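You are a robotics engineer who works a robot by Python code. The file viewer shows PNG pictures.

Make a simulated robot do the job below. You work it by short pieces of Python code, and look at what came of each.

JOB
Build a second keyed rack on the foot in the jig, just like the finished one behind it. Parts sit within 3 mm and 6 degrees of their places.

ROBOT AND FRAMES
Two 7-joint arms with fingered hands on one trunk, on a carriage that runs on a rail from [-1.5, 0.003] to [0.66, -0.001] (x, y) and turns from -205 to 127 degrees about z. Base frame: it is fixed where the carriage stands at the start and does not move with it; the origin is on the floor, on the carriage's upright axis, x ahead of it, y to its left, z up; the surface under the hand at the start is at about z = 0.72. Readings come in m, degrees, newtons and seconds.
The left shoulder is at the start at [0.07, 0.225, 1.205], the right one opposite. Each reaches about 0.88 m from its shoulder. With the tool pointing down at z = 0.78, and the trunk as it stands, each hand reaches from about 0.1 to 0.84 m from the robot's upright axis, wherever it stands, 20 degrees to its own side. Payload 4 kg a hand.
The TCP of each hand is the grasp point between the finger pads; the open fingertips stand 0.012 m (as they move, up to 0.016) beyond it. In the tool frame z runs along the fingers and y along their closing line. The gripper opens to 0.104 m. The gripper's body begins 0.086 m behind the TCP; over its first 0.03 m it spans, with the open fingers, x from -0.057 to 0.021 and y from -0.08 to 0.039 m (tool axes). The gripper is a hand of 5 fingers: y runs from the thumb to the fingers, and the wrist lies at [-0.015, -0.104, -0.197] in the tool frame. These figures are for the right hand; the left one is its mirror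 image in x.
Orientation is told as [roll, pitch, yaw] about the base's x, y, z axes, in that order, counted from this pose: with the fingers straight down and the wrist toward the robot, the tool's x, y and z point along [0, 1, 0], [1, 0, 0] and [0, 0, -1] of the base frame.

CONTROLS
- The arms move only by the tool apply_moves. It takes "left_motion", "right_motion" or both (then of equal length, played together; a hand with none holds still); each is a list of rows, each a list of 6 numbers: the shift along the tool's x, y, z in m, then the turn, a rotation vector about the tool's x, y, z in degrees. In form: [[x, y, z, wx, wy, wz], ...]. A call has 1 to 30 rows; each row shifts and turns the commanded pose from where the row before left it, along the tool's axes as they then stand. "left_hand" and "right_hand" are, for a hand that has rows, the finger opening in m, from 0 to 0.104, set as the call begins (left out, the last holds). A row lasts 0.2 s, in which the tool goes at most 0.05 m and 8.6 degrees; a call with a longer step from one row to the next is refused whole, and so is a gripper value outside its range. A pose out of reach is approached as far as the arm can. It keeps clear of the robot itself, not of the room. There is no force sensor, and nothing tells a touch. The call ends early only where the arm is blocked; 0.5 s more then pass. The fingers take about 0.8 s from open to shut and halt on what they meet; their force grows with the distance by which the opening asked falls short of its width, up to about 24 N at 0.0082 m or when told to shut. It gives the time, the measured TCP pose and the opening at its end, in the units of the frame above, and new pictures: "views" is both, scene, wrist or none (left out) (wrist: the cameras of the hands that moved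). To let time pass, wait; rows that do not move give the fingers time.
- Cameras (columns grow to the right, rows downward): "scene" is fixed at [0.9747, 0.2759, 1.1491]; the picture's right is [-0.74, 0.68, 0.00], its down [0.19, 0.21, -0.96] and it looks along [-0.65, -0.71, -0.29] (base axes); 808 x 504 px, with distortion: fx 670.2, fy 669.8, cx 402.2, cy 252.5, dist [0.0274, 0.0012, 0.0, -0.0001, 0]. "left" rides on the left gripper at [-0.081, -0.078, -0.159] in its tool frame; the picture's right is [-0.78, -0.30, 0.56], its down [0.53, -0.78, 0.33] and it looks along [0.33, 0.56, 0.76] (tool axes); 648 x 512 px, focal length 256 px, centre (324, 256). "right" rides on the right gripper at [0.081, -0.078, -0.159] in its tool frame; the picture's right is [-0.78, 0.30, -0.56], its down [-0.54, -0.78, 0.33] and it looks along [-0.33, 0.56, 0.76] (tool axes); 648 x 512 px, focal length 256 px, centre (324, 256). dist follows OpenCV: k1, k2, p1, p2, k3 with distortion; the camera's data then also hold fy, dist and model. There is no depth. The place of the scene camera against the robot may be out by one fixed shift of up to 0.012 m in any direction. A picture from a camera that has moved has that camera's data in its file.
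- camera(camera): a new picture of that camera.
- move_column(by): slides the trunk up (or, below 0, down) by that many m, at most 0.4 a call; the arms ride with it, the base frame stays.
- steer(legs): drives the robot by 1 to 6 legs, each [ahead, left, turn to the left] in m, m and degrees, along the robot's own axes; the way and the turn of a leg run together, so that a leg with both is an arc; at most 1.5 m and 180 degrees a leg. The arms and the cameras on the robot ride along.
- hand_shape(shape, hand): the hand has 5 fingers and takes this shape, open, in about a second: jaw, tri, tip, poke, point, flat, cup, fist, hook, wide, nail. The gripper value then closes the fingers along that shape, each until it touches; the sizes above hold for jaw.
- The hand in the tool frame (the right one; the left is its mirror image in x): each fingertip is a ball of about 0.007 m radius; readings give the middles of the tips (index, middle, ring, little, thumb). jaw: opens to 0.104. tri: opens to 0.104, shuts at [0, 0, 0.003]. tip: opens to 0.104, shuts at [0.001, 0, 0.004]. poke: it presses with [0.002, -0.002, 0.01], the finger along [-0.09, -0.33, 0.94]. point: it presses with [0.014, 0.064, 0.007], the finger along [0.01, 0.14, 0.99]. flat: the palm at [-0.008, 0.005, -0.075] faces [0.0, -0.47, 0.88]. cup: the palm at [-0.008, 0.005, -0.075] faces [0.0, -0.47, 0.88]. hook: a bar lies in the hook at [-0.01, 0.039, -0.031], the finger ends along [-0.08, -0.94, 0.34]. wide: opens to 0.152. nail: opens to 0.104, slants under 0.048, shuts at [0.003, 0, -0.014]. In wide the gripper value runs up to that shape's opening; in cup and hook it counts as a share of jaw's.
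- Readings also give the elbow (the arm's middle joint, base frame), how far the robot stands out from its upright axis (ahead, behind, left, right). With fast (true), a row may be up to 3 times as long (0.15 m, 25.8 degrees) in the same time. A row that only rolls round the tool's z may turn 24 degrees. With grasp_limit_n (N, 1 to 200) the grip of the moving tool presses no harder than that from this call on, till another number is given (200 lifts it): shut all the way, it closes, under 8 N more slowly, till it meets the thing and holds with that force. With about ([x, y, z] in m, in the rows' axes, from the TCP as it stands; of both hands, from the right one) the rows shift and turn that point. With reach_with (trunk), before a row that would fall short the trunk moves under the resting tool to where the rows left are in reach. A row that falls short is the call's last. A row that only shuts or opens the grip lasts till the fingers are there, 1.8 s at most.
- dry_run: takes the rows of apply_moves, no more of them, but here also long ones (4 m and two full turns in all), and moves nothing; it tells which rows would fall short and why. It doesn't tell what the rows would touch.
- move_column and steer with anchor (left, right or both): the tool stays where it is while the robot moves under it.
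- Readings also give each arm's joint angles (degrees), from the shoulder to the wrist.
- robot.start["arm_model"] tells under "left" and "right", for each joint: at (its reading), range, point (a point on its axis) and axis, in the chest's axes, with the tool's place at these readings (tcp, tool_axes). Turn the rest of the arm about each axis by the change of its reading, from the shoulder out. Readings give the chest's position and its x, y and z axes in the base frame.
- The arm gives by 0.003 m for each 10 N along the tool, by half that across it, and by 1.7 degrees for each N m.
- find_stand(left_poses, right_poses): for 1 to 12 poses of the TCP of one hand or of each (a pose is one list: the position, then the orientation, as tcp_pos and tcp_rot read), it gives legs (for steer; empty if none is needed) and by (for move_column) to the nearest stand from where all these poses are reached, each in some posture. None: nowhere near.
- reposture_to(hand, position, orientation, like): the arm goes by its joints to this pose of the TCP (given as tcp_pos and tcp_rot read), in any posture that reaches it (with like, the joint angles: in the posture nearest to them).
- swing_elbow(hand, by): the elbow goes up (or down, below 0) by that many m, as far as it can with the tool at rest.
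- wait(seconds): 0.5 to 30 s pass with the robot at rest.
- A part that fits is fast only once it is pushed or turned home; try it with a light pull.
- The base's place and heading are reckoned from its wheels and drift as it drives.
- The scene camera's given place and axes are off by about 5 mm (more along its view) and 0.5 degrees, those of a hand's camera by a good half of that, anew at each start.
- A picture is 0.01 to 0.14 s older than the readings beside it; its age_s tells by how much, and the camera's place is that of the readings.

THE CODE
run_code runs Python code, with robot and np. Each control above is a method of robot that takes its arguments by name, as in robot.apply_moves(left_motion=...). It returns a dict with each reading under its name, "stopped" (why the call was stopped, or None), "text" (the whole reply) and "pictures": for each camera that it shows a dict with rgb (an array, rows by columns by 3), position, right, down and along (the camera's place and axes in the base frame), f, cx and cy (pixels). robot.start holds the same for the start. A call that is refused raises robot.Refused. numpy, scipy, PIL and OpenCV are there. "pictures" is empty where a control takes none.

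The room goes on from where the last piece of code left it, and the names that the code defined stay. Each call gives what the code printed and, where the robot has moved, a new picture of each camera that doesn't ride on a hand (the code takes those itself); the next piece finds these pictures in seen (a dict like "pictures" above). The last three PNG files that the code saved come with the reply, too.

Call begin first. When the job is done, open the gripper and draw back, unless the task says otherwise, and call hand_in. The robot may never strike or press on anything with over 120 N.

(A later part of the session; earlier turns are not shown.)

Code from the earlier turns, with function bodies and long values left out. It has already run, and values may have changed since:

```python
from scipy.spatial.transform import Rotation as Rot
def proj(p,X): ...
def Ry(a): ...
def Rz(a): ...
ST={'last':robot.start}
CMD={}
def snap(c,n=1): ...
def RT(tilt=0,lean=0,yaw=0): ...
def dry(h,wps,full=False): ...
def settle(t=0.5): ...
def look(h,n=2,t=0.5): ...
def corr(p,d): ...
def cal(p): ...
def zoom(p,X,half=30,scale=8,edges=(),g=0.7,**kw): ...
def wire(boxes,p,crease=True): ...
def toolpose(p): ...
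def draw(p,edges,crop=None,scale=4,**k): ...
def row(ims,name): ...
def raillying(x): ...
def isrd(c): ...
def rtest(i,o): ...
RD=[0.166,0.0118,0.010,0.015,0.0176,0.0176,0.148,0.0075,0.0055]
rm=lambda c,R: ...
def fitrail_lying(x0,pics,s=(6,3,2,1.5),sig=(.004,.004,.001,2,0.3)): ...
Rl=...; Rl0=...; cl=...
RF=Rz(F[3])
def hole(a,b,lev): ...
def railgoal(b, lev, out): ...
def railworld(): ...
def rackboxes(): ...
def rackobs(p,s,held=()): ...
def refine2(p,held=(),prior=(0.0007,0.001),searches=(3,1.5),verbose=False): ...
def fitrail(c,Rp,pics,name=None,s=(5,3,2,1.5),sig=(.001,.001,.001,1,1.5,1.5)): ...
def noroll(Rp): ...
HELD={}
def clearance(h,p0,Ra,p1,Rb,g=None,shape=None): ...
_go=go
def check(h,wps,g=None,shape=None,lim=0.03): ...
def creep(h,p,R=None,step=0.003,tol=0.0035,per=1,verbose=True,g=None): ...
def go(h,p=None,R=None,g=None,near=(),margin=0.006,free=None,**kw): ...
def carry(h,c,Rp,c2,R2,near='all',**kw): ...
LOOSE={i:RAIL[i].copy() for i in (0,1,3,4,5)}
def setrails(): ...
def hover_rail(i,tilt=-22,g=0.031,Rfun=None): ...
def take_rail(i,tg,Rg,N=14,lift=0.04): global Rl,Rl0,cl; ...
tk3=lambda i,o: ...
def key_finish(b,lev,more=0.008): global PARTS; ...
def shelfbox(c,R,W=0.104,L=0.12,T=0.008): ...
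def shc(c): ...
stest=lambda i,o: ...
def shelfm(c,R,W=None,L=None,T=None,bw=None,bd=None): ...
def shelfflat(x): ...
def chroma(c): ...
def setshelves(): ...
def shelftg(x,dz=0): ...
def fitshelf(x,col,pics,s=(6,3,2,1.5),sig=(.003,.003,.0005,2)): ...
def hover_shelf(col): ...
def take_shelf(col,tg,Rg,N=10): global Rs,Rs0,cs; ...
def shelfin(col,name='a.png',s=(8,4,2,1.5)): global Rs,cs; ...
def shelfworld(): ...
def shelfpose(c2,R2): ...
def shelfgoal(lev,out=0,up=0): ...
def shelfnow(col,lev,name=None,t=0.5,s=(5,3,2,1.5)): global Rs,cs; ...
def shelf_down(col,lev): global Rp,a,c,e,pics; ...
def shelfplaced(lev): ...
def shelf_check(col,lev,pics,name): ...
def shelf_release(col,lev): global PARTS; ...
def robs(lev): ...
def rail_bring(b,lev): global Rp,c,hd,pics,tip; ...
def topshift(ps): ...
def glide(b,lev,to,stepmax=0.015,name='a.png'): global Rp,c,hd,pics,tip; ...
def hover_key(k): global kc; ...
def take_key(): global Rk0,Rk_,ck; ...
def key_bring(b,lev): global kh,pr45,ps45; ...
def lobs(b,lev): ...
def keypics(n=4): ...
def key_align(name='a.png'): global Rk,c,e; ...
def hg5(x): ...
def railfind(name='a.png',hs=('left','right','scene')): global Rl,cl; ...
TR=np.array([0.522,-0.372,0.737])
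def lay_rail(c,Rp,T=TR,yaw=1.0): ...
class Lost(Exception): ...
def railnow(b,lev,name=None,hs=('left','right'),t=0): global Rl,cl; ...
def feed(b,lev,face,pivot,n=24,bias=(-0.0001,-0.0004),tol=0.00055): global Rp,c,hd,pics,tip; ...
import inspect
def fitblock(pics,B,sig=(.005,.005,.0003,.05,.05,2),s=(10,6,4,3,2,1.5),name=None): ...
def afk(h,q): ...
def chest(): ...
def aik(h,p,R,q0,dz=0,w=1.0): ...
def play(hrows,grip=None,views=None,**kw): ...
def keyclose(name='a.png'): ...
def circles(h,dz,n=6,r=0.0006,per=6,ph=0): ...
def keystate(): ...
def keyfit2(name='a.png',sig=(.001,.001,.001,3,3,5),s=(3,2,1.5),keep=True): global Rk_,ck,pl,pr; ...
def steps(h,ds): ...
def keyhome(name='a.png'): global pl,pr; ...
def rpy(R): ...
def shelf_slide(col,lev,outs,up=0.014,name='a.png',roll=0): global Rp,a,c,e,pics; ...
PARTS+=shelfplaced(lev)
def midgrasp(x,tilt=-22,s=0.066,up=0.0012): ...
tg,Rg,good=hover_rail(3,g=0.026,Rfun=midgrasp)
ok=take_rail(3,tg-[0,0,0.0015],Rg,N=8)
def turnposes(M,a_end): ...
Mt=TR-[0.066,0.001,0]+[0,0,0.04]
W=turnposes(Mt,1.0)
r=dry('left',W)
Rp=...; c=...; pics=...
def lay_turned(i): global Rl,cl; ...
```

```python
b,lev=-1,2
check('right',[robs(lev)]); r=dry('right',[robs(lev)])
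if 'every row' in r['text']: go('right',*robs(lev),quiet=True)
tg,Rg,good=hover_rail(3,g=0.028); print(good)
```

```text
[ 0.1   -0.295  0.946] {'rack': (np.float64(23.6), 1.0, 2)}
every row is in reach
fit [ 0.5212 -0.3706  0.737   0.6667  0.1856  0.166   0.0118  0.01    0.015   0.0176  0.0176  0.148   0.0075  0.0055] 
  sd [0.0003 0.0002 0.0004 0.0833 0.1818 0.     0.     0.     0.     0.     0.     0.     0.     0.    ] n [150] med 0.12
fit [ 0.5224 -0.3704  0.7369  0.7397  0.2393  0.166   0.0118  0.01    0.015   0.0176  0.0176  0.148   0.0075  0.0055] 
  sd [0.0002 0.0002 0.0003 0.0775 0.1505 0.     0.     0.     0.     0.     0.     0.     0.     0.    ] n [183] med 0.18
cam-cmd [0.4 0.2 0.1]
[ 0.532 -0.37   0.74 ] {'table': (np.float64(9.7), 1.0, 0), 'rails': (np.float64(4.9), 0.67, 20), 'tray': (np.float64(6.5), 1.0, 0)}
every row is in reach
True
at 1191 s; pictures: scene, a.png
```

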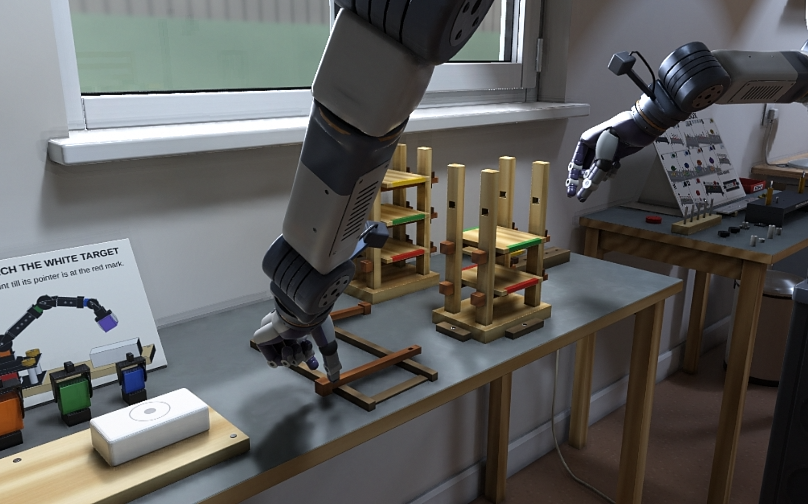

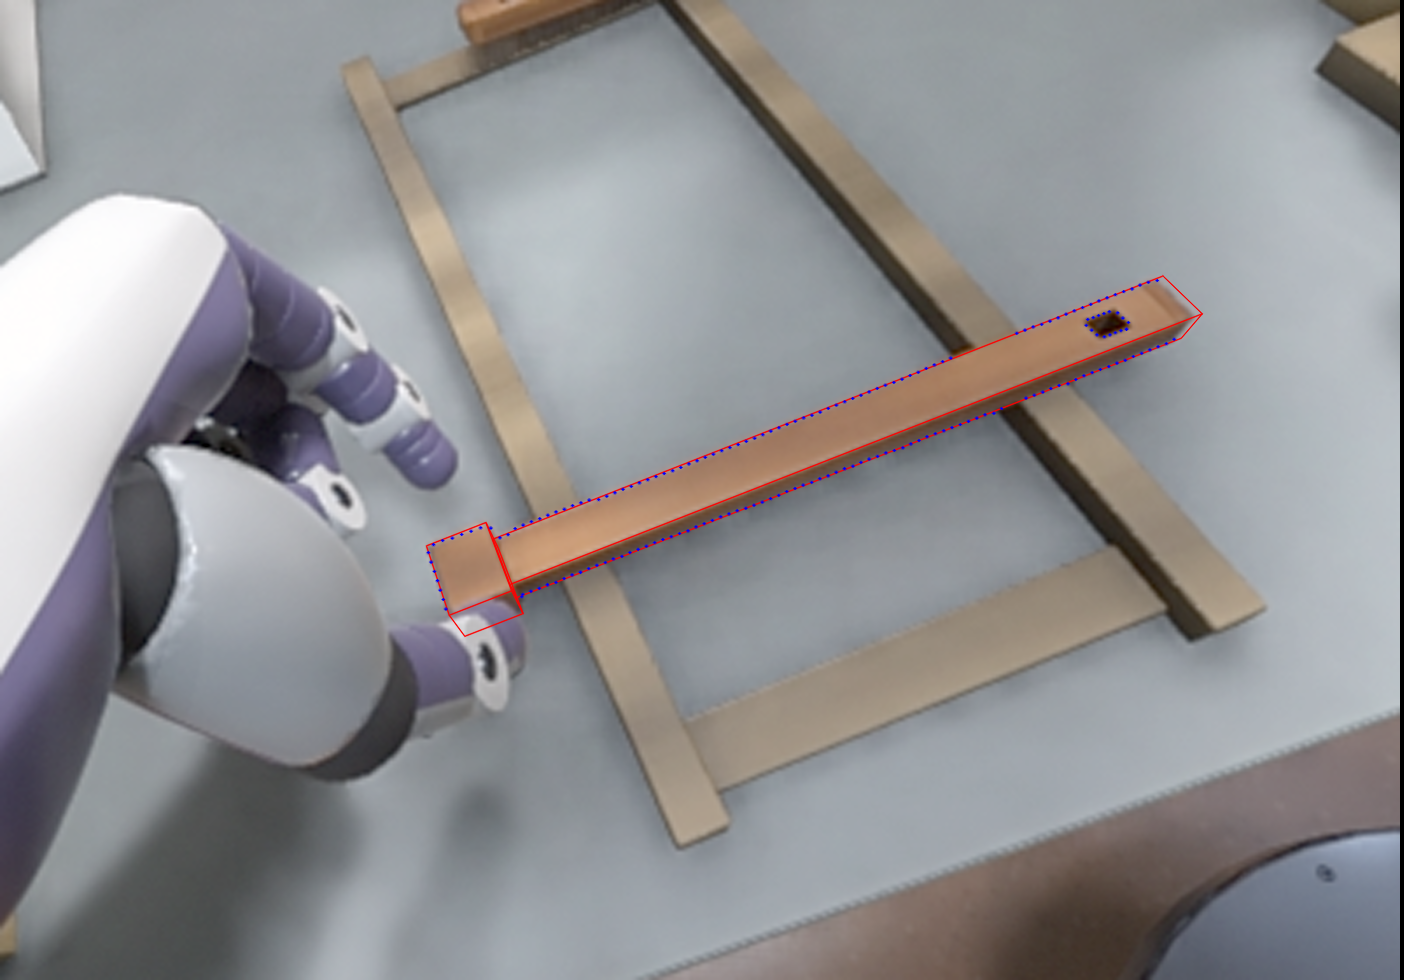

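```python
ok=take_rail(3,tg,Rg); print(ok)
if ok and np.abs(Rot.from_matrix(Rl0.T@Rl).as_rotvec(degrees=True)).max()<8:
    print(rail_bring(b,lev)); print(ST['last']['left_joint angles'],ST['last']['left_tcp_rot'])
```

```text
creep ok cmd [ 0.5315 -0.3703  0.74  ] meas [ 0.5322 -0.3708  0.7408] [-22.1, -0.1, -89.5] lag mm [1.  0.4 1.4 1.7 0.5 0.8]
left at [ 0.5318 -0.371   0.7409] [-22.1, -0.1, -89.5] err mm [ 0.3 -0.7  0.9] deg [-0.1 -0.1 -0.2] w 0.0145
[[-0.0007, 0.0136, 0.0039], [0.0082, -0.0027, -0.0587], [0.0245, -0.0061, -0.0646], [0.0356, -0.0072, -0.0703], [0.0003, -0.013, 0.0017]]
fit [ 0.5218 -0.3707  0.737  -0.7447  0.4353  0.166   0.0118  0.01    0.015   0.0176  0.0176  0.148   0.0075  0.0055] 
  sd [0.0002 0.0002 0.0003 0.0904 0.1715 0.     0.     0.     0.     0.     0.     0.     0.     0.    ] n [198] med 0.2
in hand [-7.2 -0.   6.5]
left at [ 0.5303 -0.371   0.7801] [-22.3, 0.2, -89.4] err mm [-1.2 -0.7  0.1] deg [ 0.2  0.1 -0.1] w 0.0145
in hand [-6.7  0.4  7.4] [-1.09 -1.9  -0.42] w 0.0145
True
[ 0.423 -0.434  0.927] {}
[ 0.248 -0.434  0.927] {'rack': (np.float64(9.9), 1.0, 0)}
every row is in reach
in hand [-7.8  0.6  6.3] [ 0.97 -2.74  0.72] w 0.0141
[184, 96, 36] tip [17.7  1.   2.5] head [183.7   1.2   1.6] rot [0.1 0.3 0.1]
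True
[25.5, 68.6, -74.3, 106.3, 3.5, -18.4, 97.5] [-24.6, -0.8, -89.4]
at 1203 s; pictures: scene, a.png
```

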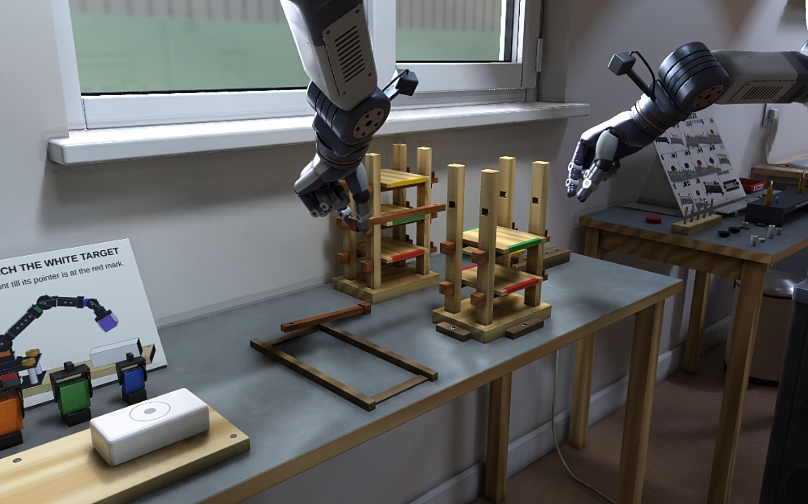

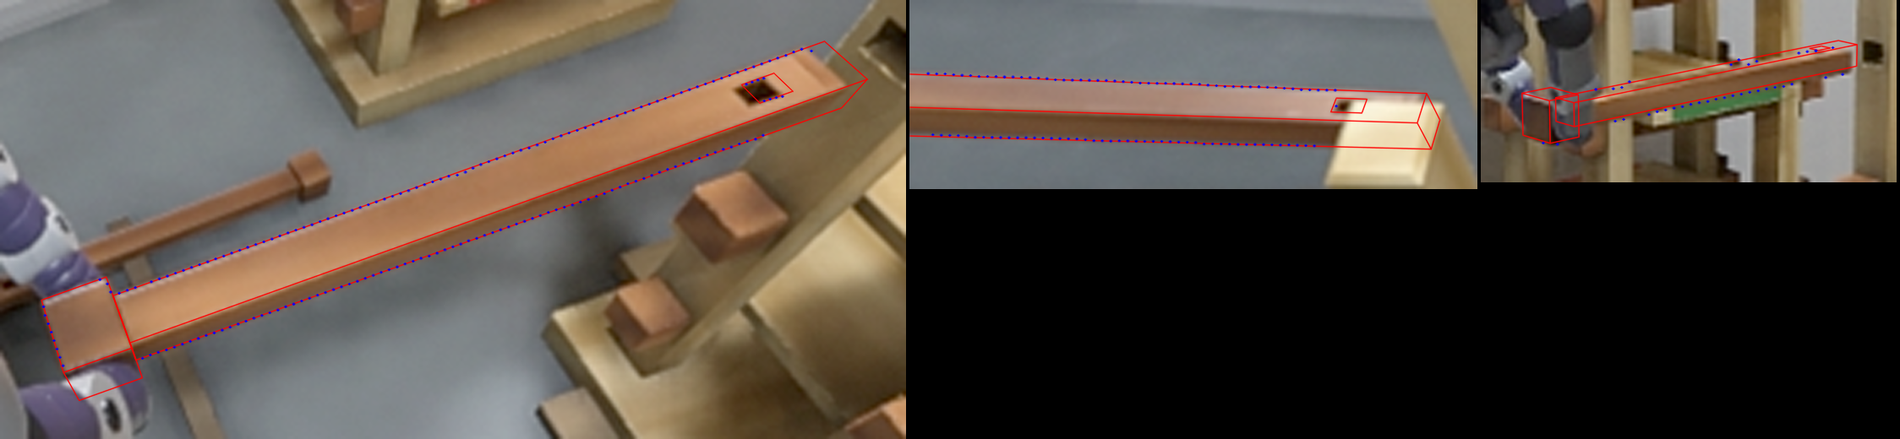

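```python
print([np.round(p.get('dcorr',np.zeros(6))*[1000,1000,1000,1,1,1],1) for p in pics])
def railshow(c,Rp,pics,name='a.png'):
    tp=c-0.15*Rp[:,0]; row([zoom(p,tp,h_,k_,wire(rm(c,Rp)[0],p)+(rm(c,Rp)[1] if False else []),g=0.6) for p,h_,k_ in zip(pics,(40,40,26),(7.5,7.5,11.5))],name)
for dp in (0,-1,-2):
    c2,R2,n=fitrail(c,Rz(0.7*dp)@Rp@Ry(dp),pics,None,s=(6,4,3,2,1.5),sig=(.001,.001,.001,0.5,2,2)); g=railgoal(b,lev,0)
    print(dp,n,np.round(RF.T@(c2-RD[0]*R2[:,0]-g)*1000,1),np.round(RF.T@(c2-g)*1000,1),np.round(Rot.from_matrix(R2@RF.T).as_rotvec(degrees=True),1))
c2,R2,n=fitrail(c2,R2,pics,'b.png'); railshow(c2,R2,pics)
```

```text
[array([ 0.2,  1. ,  0.7, -0. ,  0. ,  0. ]), array([-0.5,  0.6, -0.6, -0. , -0. , -0. ]), array([ 0.1,  0. , -0.1, -0. ,  0. ,  0. ])]
0 [183, 96, 38] [17.7  0.8  2.1] [183.7   1.5   2.3] [-0.2 -0.1  0.2]
-1 [183, 96, 38] [17.7  0.8  2.1] [183.7   1.5   2.3] [-0.2 -0.1  0.2]
-2 [182, 96, 38] [17.7  0.8  2. ] [183.7   1.6   2.4] [-0.2 -0.1  0.3]
at 1203 s; pictures: b.png, a.png
```

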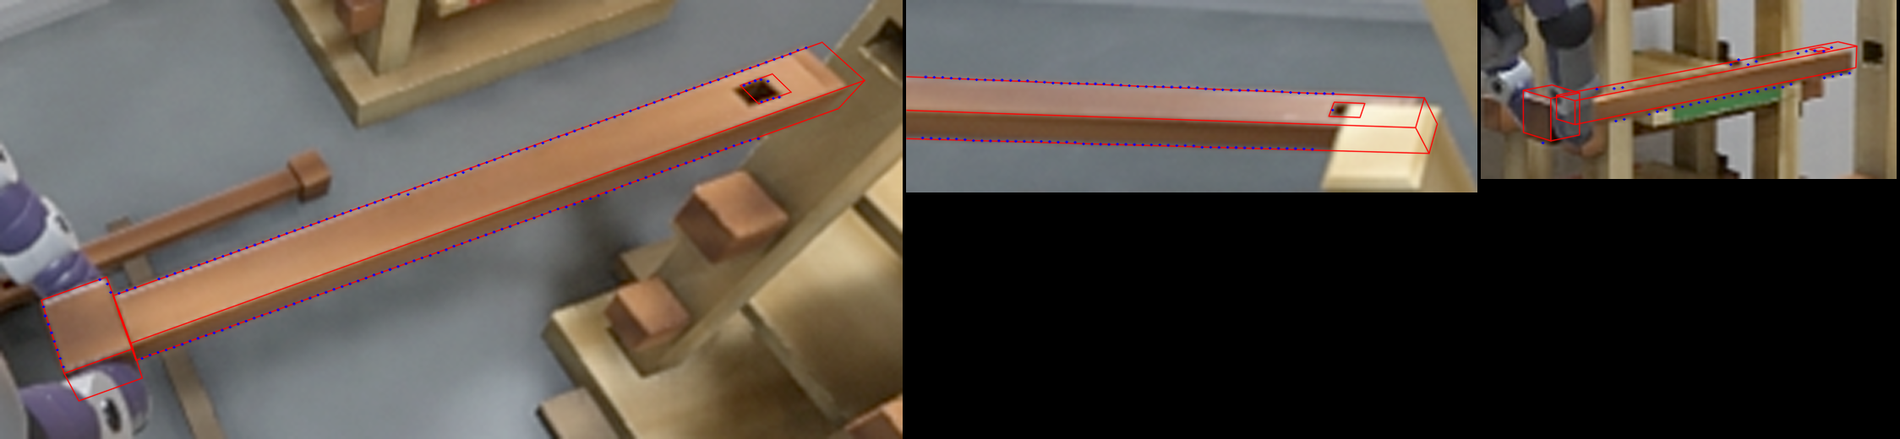

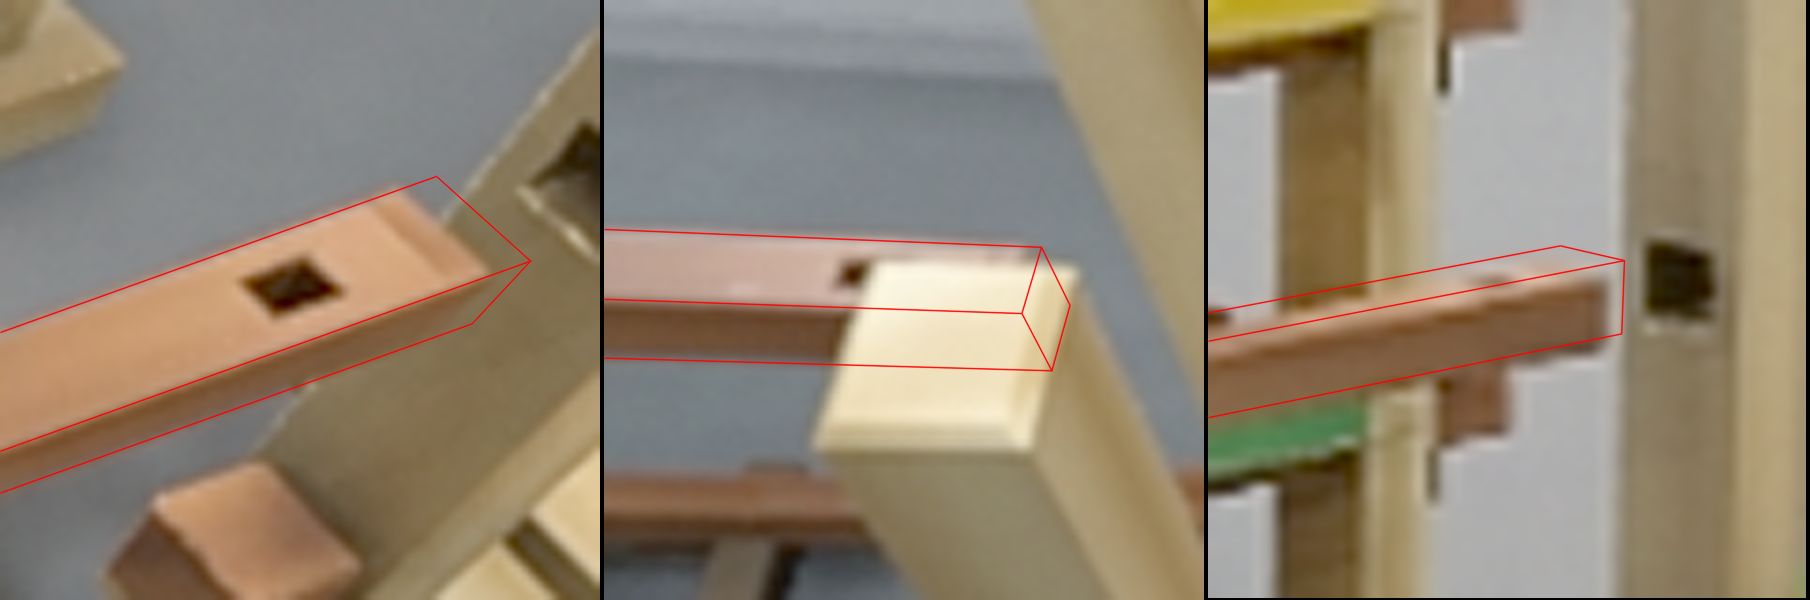

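```python
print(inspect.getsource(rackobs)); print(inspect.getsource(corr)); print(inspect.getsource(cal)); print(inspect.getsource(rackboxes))
raw={h:snap(h,4) for h in ('left','right','scene')}; hb=rm(c,Rp)[0]
for h in raw:
    for pri in ((0.0007,0.001),(0.002,0.01)):
        q=refine2(raw[h],hb,prior=pri,searches=(3,2,1.5),verbose=True)
q=refine2(raw['right'],hb); draw(q,wire(rackboxes()+PARTS,q),(0,0,648,512),2.9,g=0.7).save('a.png')
for use in ((0,2),(0,1,2)):
    c2,R2,n=fitrail(c,Rp,[pics[i] for i in use],None,s=(6,4,3,2,1.5),sig=(.001,.001,.001,0.5,2,2)); print(use,n,np.round(RF.T@(c2-RD[0]*R2[:,0]-g)*1000,1),np.round(RF.T@(c2-g)*1000,1),np.round(Rot.from_matrix(R2@RF.T).as_rotvec(degrees=True),1))
```

```text
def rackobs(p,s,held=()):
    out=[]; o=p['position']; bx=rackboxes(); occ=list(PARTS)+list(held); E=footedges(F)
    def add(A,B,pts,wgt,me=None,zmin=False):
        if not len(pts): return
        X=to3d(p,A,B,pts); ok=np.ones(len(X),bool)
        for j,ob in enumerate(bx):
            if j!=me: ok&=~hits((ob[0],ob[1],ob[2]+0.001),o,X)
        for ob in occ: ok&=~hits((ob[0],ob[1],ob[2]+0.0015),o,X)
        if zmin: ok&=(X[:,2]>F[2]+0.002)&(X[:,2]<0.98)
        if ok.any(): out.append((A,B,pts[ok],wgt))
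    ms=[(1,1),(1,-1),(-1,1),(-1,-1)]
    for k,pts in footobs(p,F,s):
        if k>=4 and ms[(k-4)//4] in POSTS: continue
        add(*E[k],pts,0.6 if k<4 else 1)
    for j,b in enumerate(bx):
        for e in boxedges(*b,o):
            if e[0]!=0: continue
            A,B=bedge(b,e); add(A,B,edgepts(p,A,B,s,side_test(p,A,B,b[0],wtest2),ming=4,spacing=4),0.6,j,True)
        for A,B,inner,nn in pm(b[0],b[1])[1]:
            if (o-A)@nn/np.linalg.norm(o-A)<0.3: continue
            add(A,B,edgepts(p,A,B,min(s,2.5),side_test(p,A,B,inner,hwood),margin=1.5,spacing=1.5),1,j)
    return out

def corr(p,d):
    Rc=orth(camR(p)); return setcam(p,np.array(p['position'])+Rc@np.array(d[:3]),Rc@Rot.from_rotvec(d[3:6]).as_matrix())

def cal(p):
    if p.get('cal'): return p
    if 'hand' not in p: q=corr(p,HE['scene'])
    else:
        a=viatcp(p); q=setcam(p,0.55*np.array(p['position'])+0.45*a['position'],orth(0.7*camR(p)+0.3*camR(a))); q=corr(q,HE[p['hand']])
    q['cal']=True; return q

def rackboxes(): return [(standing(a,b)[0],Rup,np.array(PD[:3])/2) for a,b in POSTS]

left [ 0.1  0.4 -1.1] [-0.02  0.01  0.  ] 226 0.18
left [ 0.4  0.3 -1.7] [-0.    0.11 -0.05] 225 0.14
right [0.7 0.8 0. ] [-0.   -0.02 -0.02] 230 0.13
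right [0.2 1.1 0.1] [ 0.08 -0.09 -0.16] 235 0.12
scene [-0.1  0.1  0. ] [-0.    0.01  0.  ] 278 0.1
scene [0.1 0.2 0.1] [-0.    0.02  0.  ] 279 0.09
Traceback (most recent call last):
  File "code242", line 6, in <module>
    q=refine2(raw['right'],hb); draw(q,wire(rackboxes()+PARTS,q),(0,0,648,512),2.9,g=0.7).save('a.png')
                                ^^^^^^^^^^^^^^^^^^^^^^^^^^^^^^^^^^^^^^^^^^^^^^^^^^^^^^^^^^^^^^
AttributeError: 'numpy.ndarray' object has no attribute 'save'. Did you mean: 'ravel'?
at 1203 s; pictures: none, as the robot has not moved
```

```python
P3=[refine2(raw[h],hb,prior=(0.001,0.002),searches=(3,2,1.5)) for h in ('left','right','scene')]
for use in ((0,),(0,2),(0,1),(0,1,2)):
    c2,R2,n=fitrail(c,Rp,[P3[i] for i in use],None,s=(6,4,3,2,1.5),sig=(.001,.001,.001,0.5,2,2)); print(use,n,np.round(RF.T@(c2-RD[0]*R2[:,0]-g)*1000,1),np.round(RF.T@(c2-g)*1000,1),np.round(Rot.from_matrix(R2@RF.T).as_rotvec(degrees=True),1))
railshow(c2,R2,P3)
row([draw(P3[1],wire(rackboxes()+PARTS,P3[1]),(0,0,648,512),2.5,g=0.7)],'b.png')
```

```text
(0,) [191] [17.8 -0.4 -0.9] [183.7   1.5   1.9] [ 0.3 -0.9  0.7]
(0, 2) [190, 38] [17.8 -0.3 -0.5] [183.8   1.    0.8] [ 0.4 -0.4  0.4]
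(0, 1) [181, 96] [17.5  1.1  2.4] [183.5   1.8   2.6] [-0.2 -0.1  0.3]
(0, 1, 2) [181, 96, 37] [17.6  1.   2.3] [183.6   1.5   2.1] [-0.3  0.   0.2]
at 1203 s; pictures: a.png, b.png
```

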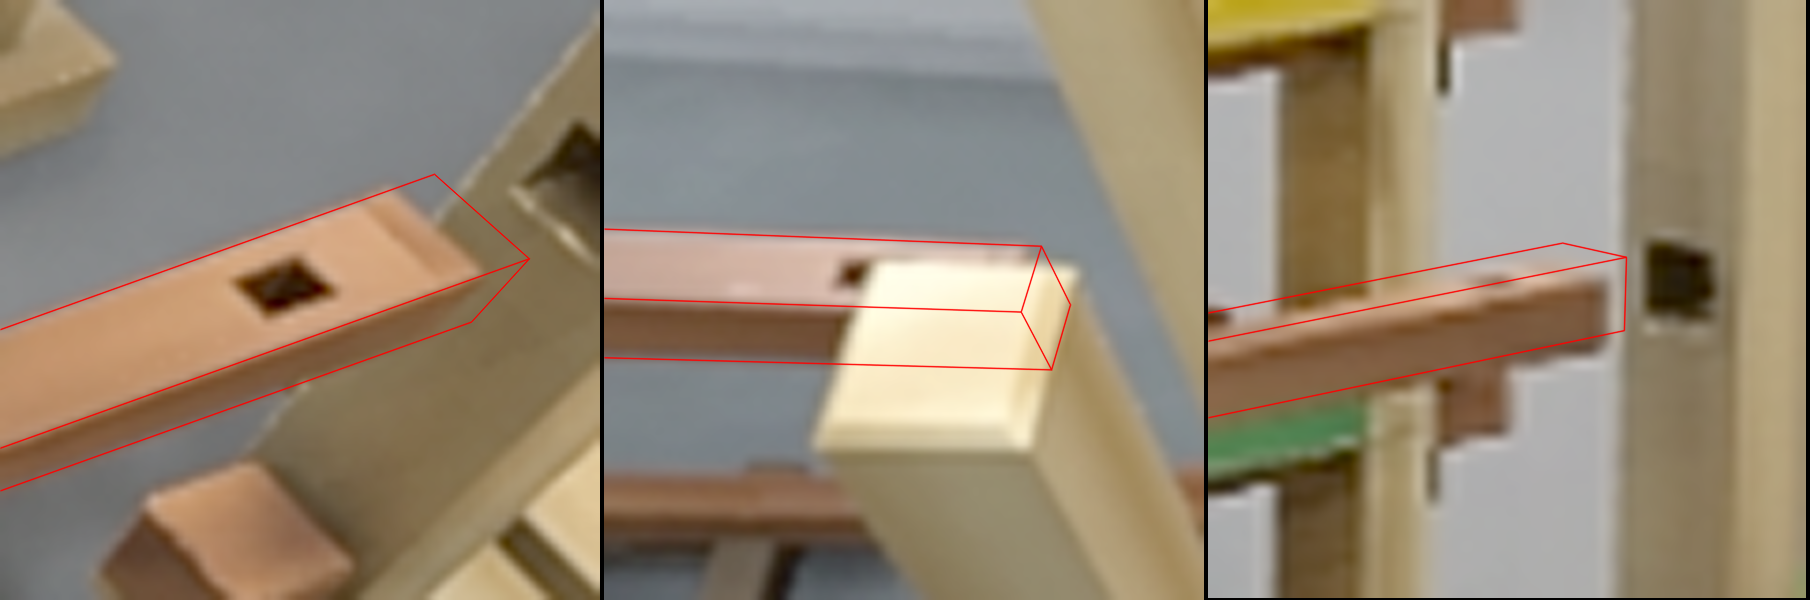

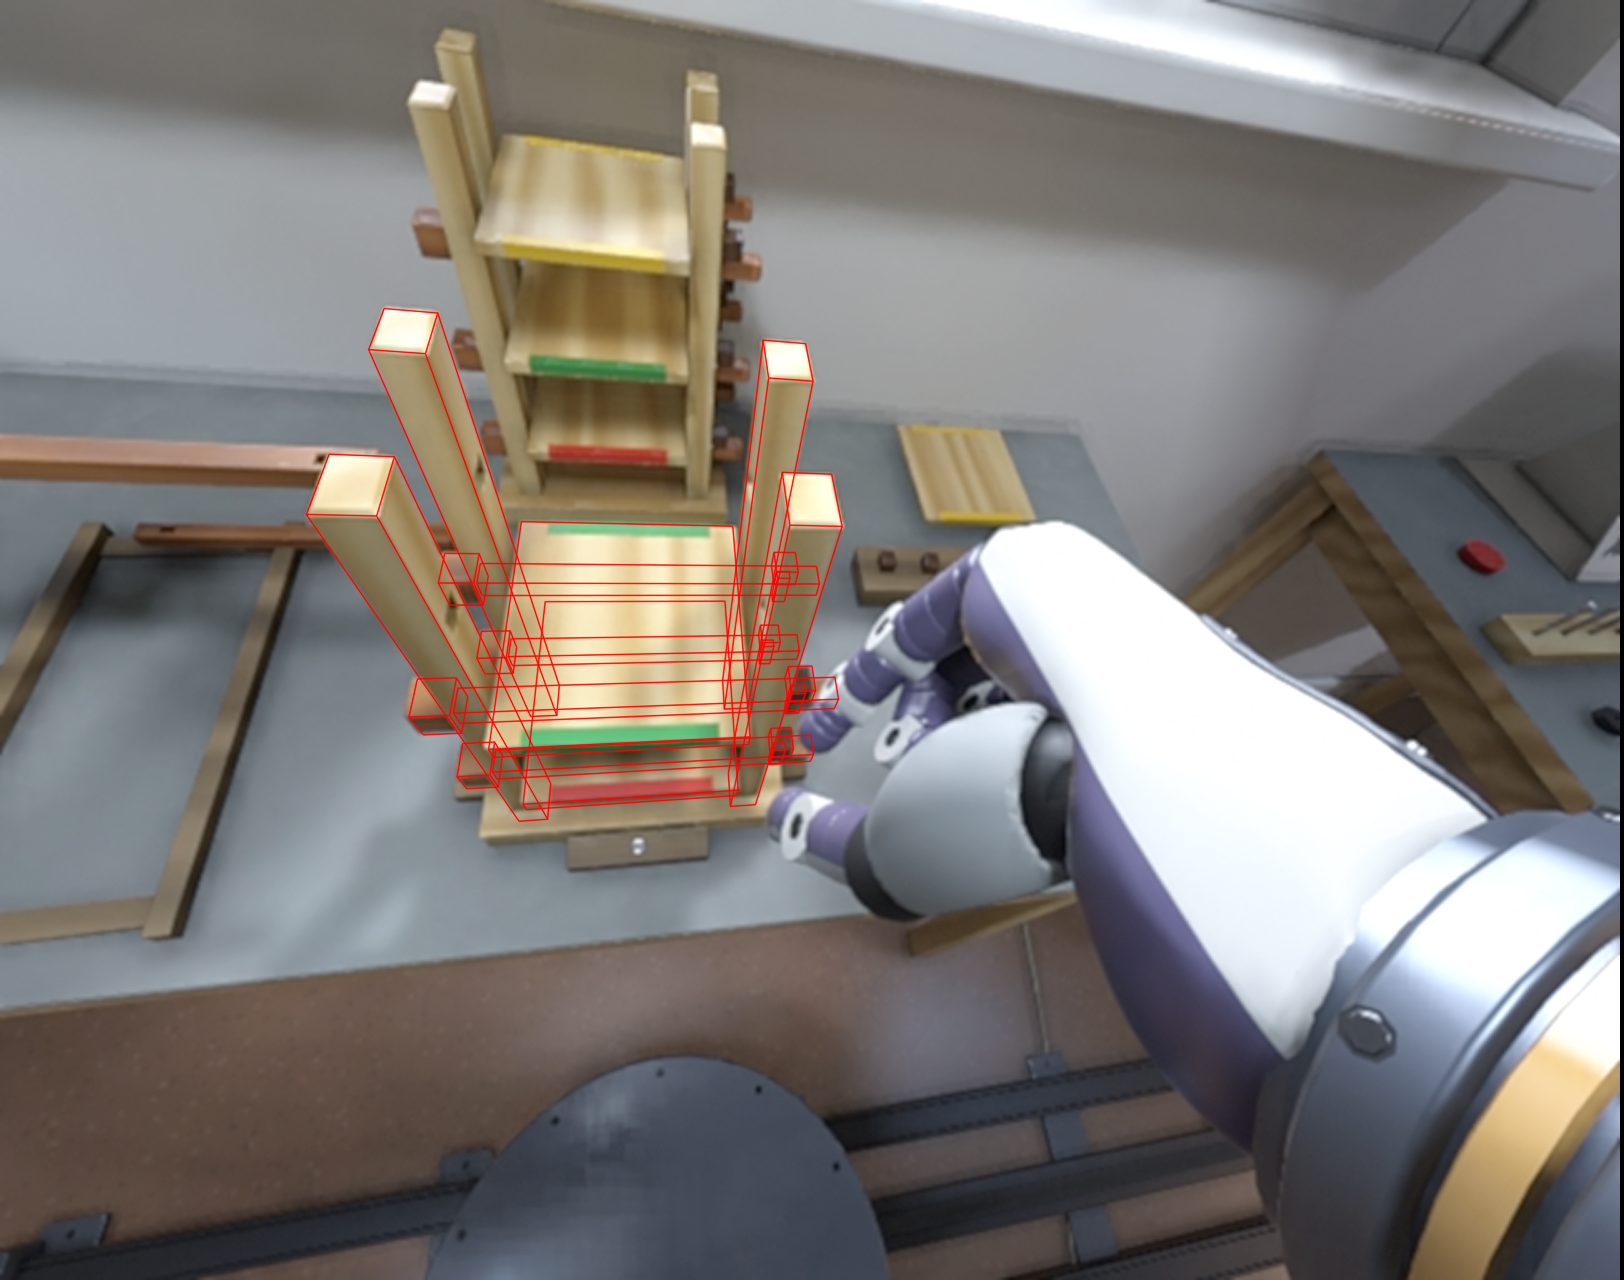

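```python
OB2=(np.array([0.10,-0.275,0.81]),RT(25,0,-25))
check('right',[((0.10,-0.275,0.946),OB2[1]),OB2]); r=dry('right',[((0.10,-0.275,0.946),OB2[1]),OB2])
if 'every row' in r['text']:
    go('right',(0.10,-0.275,0.946),quiet=True); go('right',*OB2,quiet=True)
    c,Rp,tip,hd,pics=railnow(b,lev,'b.png',t=0.5); railshow(c,Rp,pics)
    for use in ((0,2),(0,1),(0,1,2)):
        c2,R2,n=fitrail(c,Rp,[pics[i] for i in use],None,s=(4,3,2,1.5),sig=(.001,.001,.001,0.5,2,2)); print(use,n,np.round(RF.T@(c2-RD[0]*R2[:,0]-g)*1000,1),np.round(RF.T@(c2-g)*1000,1),np.round(Rot.from_matrix(R2@RF.T).as_rotvec(degrees=True),1))
```

```text
[ 0.1   -0.275  0.946] {'rack': (np.float64(23.8), 0.0, 2)}
[ 0.1   -0.275  0.81 ] {}
every row is in reach
[189, 0, 36] tip [18.2 -0.  -0.4] head [184.2   1.1   0.8] rot [ 0.2 -0.4  0.4]
(0, 2) [189, 35] [18.2  0.  -0.4] [184.2   1.    0.7] [ 0.5 -0.4  0.4]
(0, 1) [189, 0] [18.3 -0.  -0.5] [184.2   1.4   1.4] [ 0.4 -0.6  0.5]
(0, 1, 2) [189, 0, 35] [18.2  0.  -0.4] [184.2   1.    0.7] [ 0.5 -0.4  0.4]
at 1206 s; pictures: scene, b.png, a.png
```

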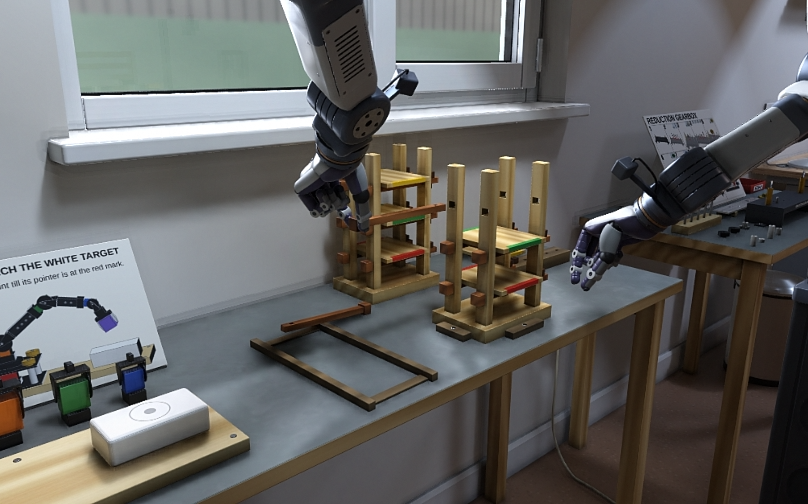

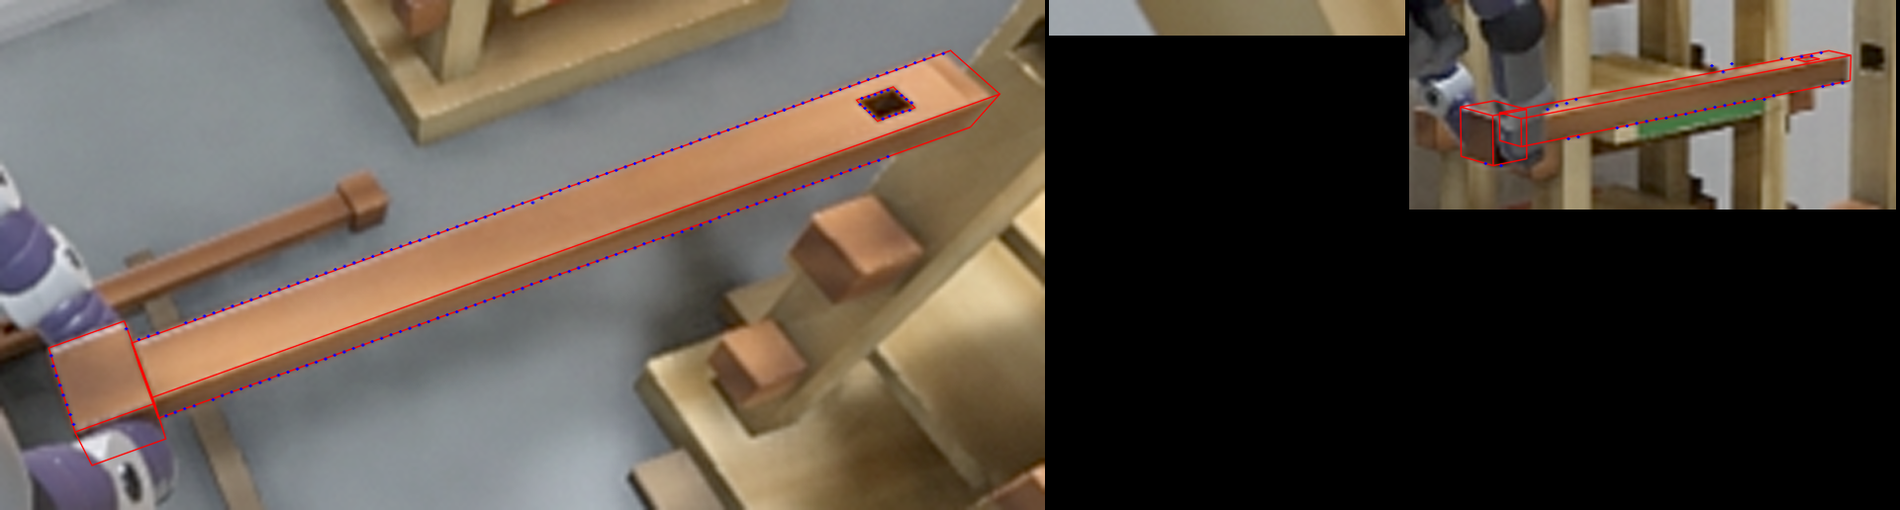

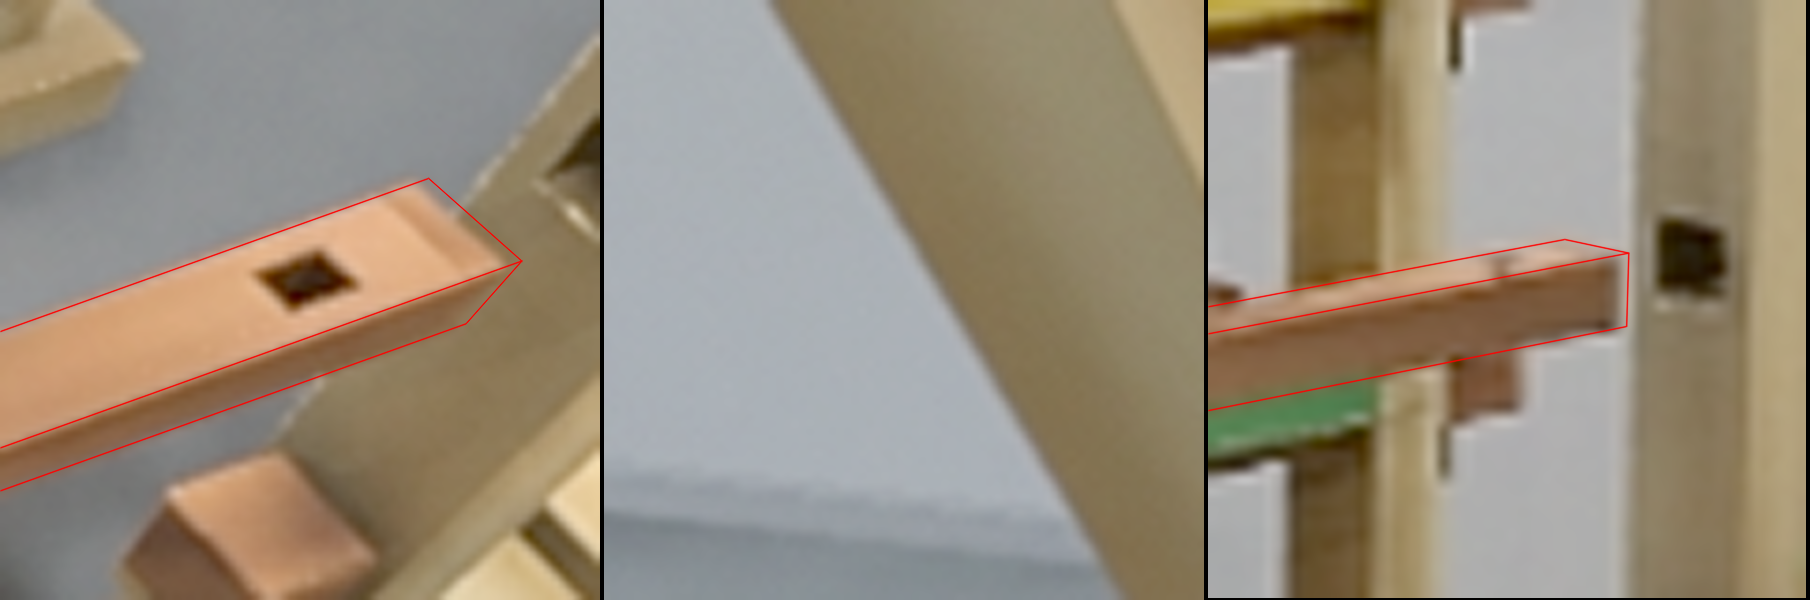

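```python
def campred(h,p,R):
    s=1 if h=='right' else -1
    pos=p+R@np.array([0.081*s,-0.078,-0.159]); rt=R@np.array([-0.78,0.30*s,-0.56*s]); dn=R@np.array([-0.54*s,-0.78,0.33]); al=R@np.array([-0.33*s,0.56,0.76])
    return pos,(lambda X: np.array([324+256*((X-pos)@rt)/((X-pos)@al),256+256*((X-pos)@dn)/((X-pos)@al)]))
for lean in (-20,20,-30):
  for z in (0.85,0.88):
    p_=np.array([0.10,-0.285,z]); R_=RT(25,lean,-25); pos,f_=campred('right',p_,R_); H_=hole(-1,-1,2)
    q1,m,er,el=aik('right',p_,R_,ST['last']['right_joint angles'])
    print(lean,z,np.round(pos,3),'elev',round(np.degrees(np.arctan2(pos[2]-H_[2],pos[1]-H_[1]))),np.round(f_(H_)),np.round(f_(hole(1,-1,2))),np.round(f_(hole(-1,1,2))),np.round(q1),round(m),min((round(v[0],3),k_) for k_,v in clearance('right',p_,R_,p_,R_).items()))
```

```text
-20 0.85 [ 0.173 -0.178  0.995] elev 16 [292. 135.] [137. 110.] [312. 164.] [-18.  21. -61.  97. -72. -67. 129.] 43 (np.float64(0.033), 'rail')
-20 0.88 [ 0.173 -0.178  1.025] elev 22 [287. 165.] [144. 149.] [305. 198.] [-19.  22. -61. 104. -70. -69. 124.] 40 (np.float64(0.038), 'rail')
20 0.85 [ 0.107 -0.267  1.044] elev 36 [343.  56.] [143.  36.] [339. 147.] [  3.  39. -67. 111.  -5. -54. 105.] 33 (np.float64(0.021), 'rail')
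20 0.88 [ 0.107 -0.267  1.074] elev 42 [338.  97.] [168.  81.] [334. 177.] [  3.  40. -67. 117.  -3. -58. 104.] 27 (np.float64(0.023), 'rack')
-30 0.85 [ 0.191 -0.165  0.974] elev 11 [279. 153.] [130. 127.] [304. 173.] [-19.  15. -60.  88. -85. -73. 136.] 36 (np.float64(0.036), 'rail')
-30 0.88 [ 0.191 -0.165  1.004] elev 17 [275. 181.] [134. 165.] [297. 207.] [-21.  17. -60.  95. -84. -73. 131.] 40 (np.float64(0.04), 'rail')
at 1206 s; pictures: none, as the robot has not moved
```

```python
OB2=(np.array([0.10,-0.285,0.85]),RT(25,-20,-25))
check('right',[OB2]); r=dry('right',[OB2])
if 'every row' in r['text']:
    go('right',*OB2,quiet=True)
    c,Rp,tip,hd,pics=railnow(b,lev,'b.png',t=0.5); railshow(c,Rp,pics); print([np.round(p.get('dcorr',np.zeros(6))*1000,1) for p in pics])
    for use in ((0,2),(0,1),(0,1,2)):
        c2,R2,n=fitrail(c,Rp,[pics[i] for i in use],None,s=(4,3,2,1.5),sig=(.001,.001,.001,0.5,2,2)); print(use,n,np.round(RF.T@(c2-RD[0]*R2[:,0]-g)*1000,1),np.round(RF.T@(c2-g)*1000,1),np.round(Rot.from_matrix(R2@RF.T).as_rotvec(degrees=True),1))
```

```text
[ 0.1   -0.285  0.85 ] {}
every row is in reach
[189, 30, 35] tip [18.9  2.1 -1.1] head [184.9   1.3   0.3] rot [ 0.2 -0.5 -0.3]
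[array([ 0.6,  0.6,  0.4, -0.3,  0.7, -0.2]), array([-0.1, -0.4, -0.3,  0.6, -0.1,  0.1]), array([ 0.1,  0. , -0. , -0. ,  0.3,  0. ])]
(0, 2) [190, 35] [18.8  1.7 -2.1] [184.8   1.4   0.4] [ 0.3 -0.9 -0.1]
(0, 1) [189, 30] [18.9  2.1 -1.1] [184.9   1.5   0.6] [ 0.3 -0.6 -0.2]
(0, 1, 2) [190, 30, 35] [18.9  2.1 -1.1] [184.9   1.3   0.2] [ 0.4 -0.4 -0.3]
at 1207 s; pictures: scene, b.png, a.png
```

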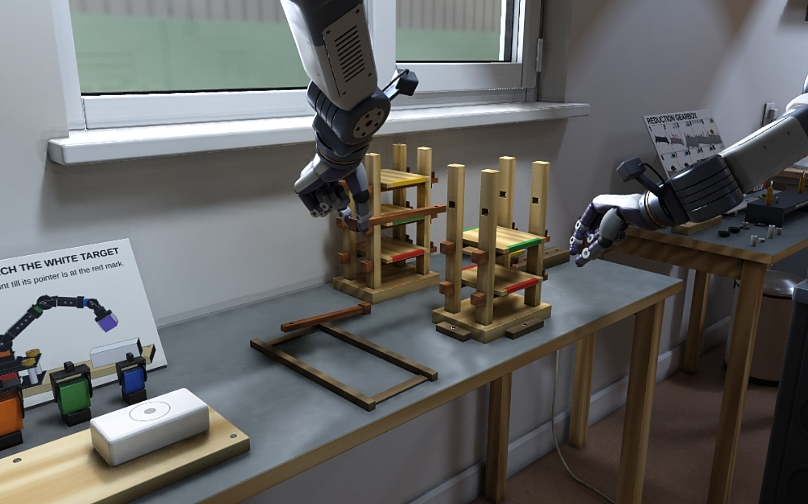

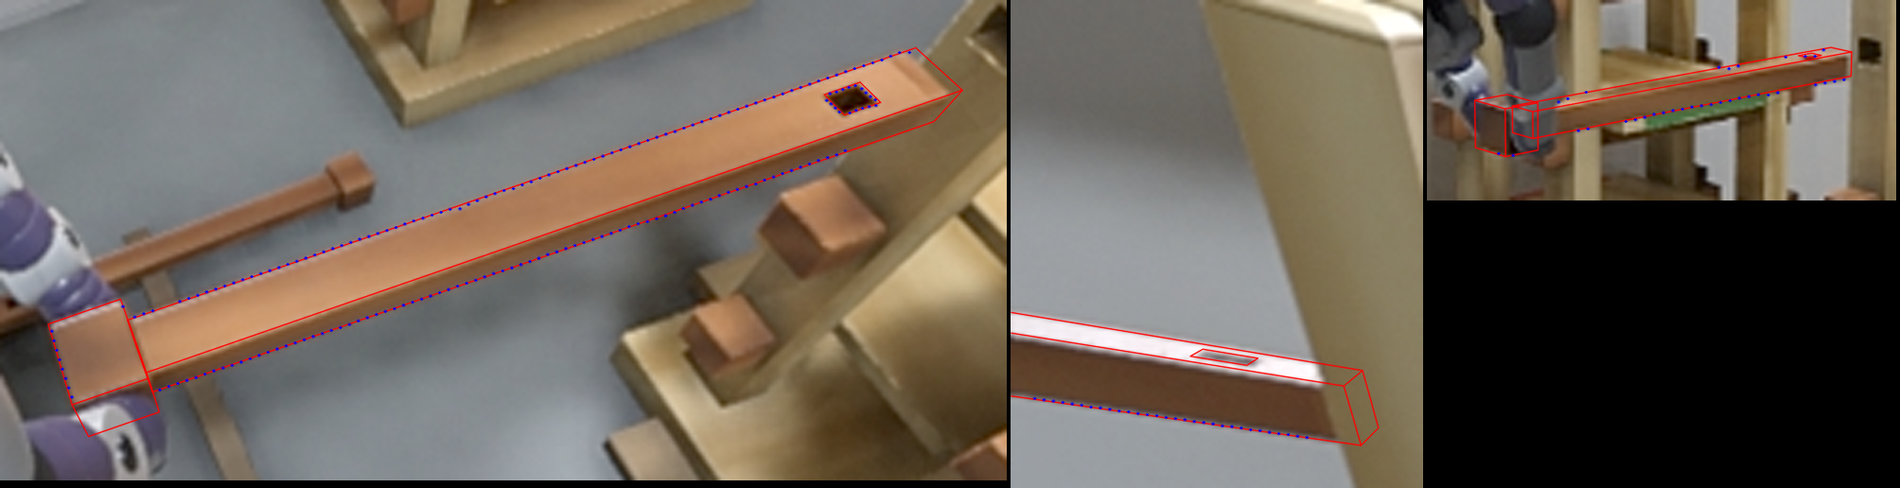

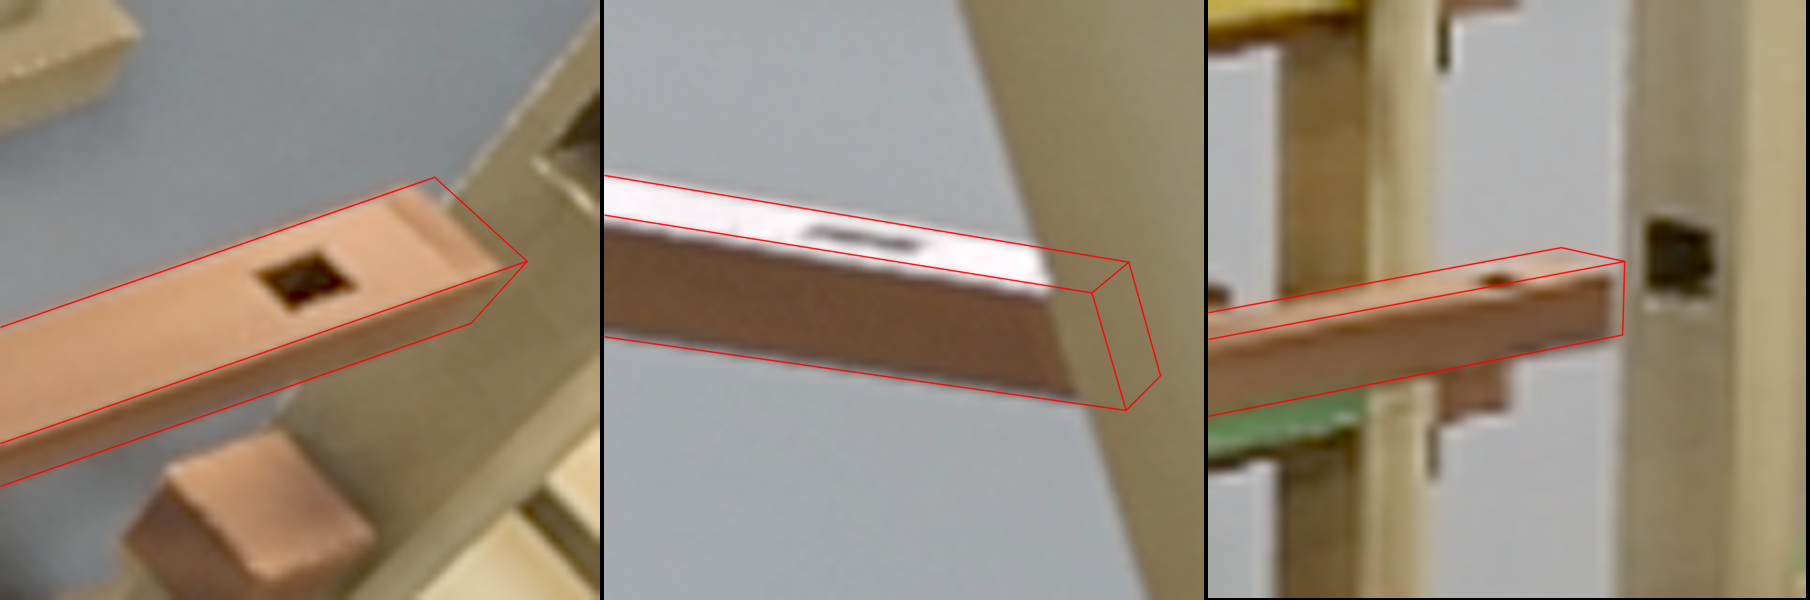

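```python
pr=pics[1]; uv=proj(pr,c-0.12*Rp[:,0])[0].round().astype(int); print(pr['rgb'][uv[1]-14:uv[1]+14,uv[0]])
```

```text
[[128 132 135]
 [127 128 131]
 [153 150 153]
 [213 206 211]
 [233 224 230]
 [233 224 231]
 [233 225 232]
 [230 221 229]
 [190 181 185]
 [110  97  96]
 [ 50  32  25]
 [ 52  31  19]
 [ 55  33  18]
 [ 57  33  17]
 [ 59  34  18]
 [ 60  34  18]
 [ 63  36  20]
 [ 62  37  20]
 [ 61  36  19]
 [ 64  38  21]
 [ 65  39  22]
 [ 65  39  22]
 [ 64  39  24]
 [ 58  39  29]
 [ 83  75  72]
 [123 124 126]
 [130 134 138]
 [126 132 136]]
at 1207 s; pictures: none, as the robot has not moved
```

```python
_rtest0=rtest
def glare(c_): return min(c_)>185 and c_[0]>c_[1]+3 and c_[2]>c_[1]
def rtest(i,o): return _rtest0(i,o) or (glare(i) and float(np.sum(i))>float(np.sum(o))+100 and not isrd(o))
TS0=topshift(snap('scene',4))[0]; print(TS0)
carry('left',c,Rp,railgoal(b,lev,RD[0]+0.007),noroll(Rp),quiet=True,step=0.01)
c,Rp,tip,hd,pics=railnow(b,lev)
ok=feed(b,lev,0,False,bias=(-0.0001,0.0)); print(ok); c,Rp,tip,hd,pics=railnow(b,lev,'a.png')
```

```text
-0.38
[182, 59, 40] tip [ 7.4 -0.2 -1. ] head [173.4  -0.5   0.3] rot [ 0.4 -0.4 -0.1]
[177, 57, 38] tip [1.4 0.7 0.3] head [167.4  -0.2   0. ] rot [ 0.4  0.1 -0.3]
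[175, 58, 36] tip [-0.1  0.4  0.3] head [165.9  -0.8  -0.4] rot [ 0.4  0.2 -0.4]
[173, 57, 38] tip [-4.6  0.6  0.9] head [161.4  -0.3   1.1] rot [ 0.4 -0.1 -0.3]
True
[175, 57, 38] tip [-4.7  0.6  0.9] head [161.3  -0.3   1.2] rot [ 0.4 -0.1 -0.3]
at 1210 s; pictures: scene, a.png
```

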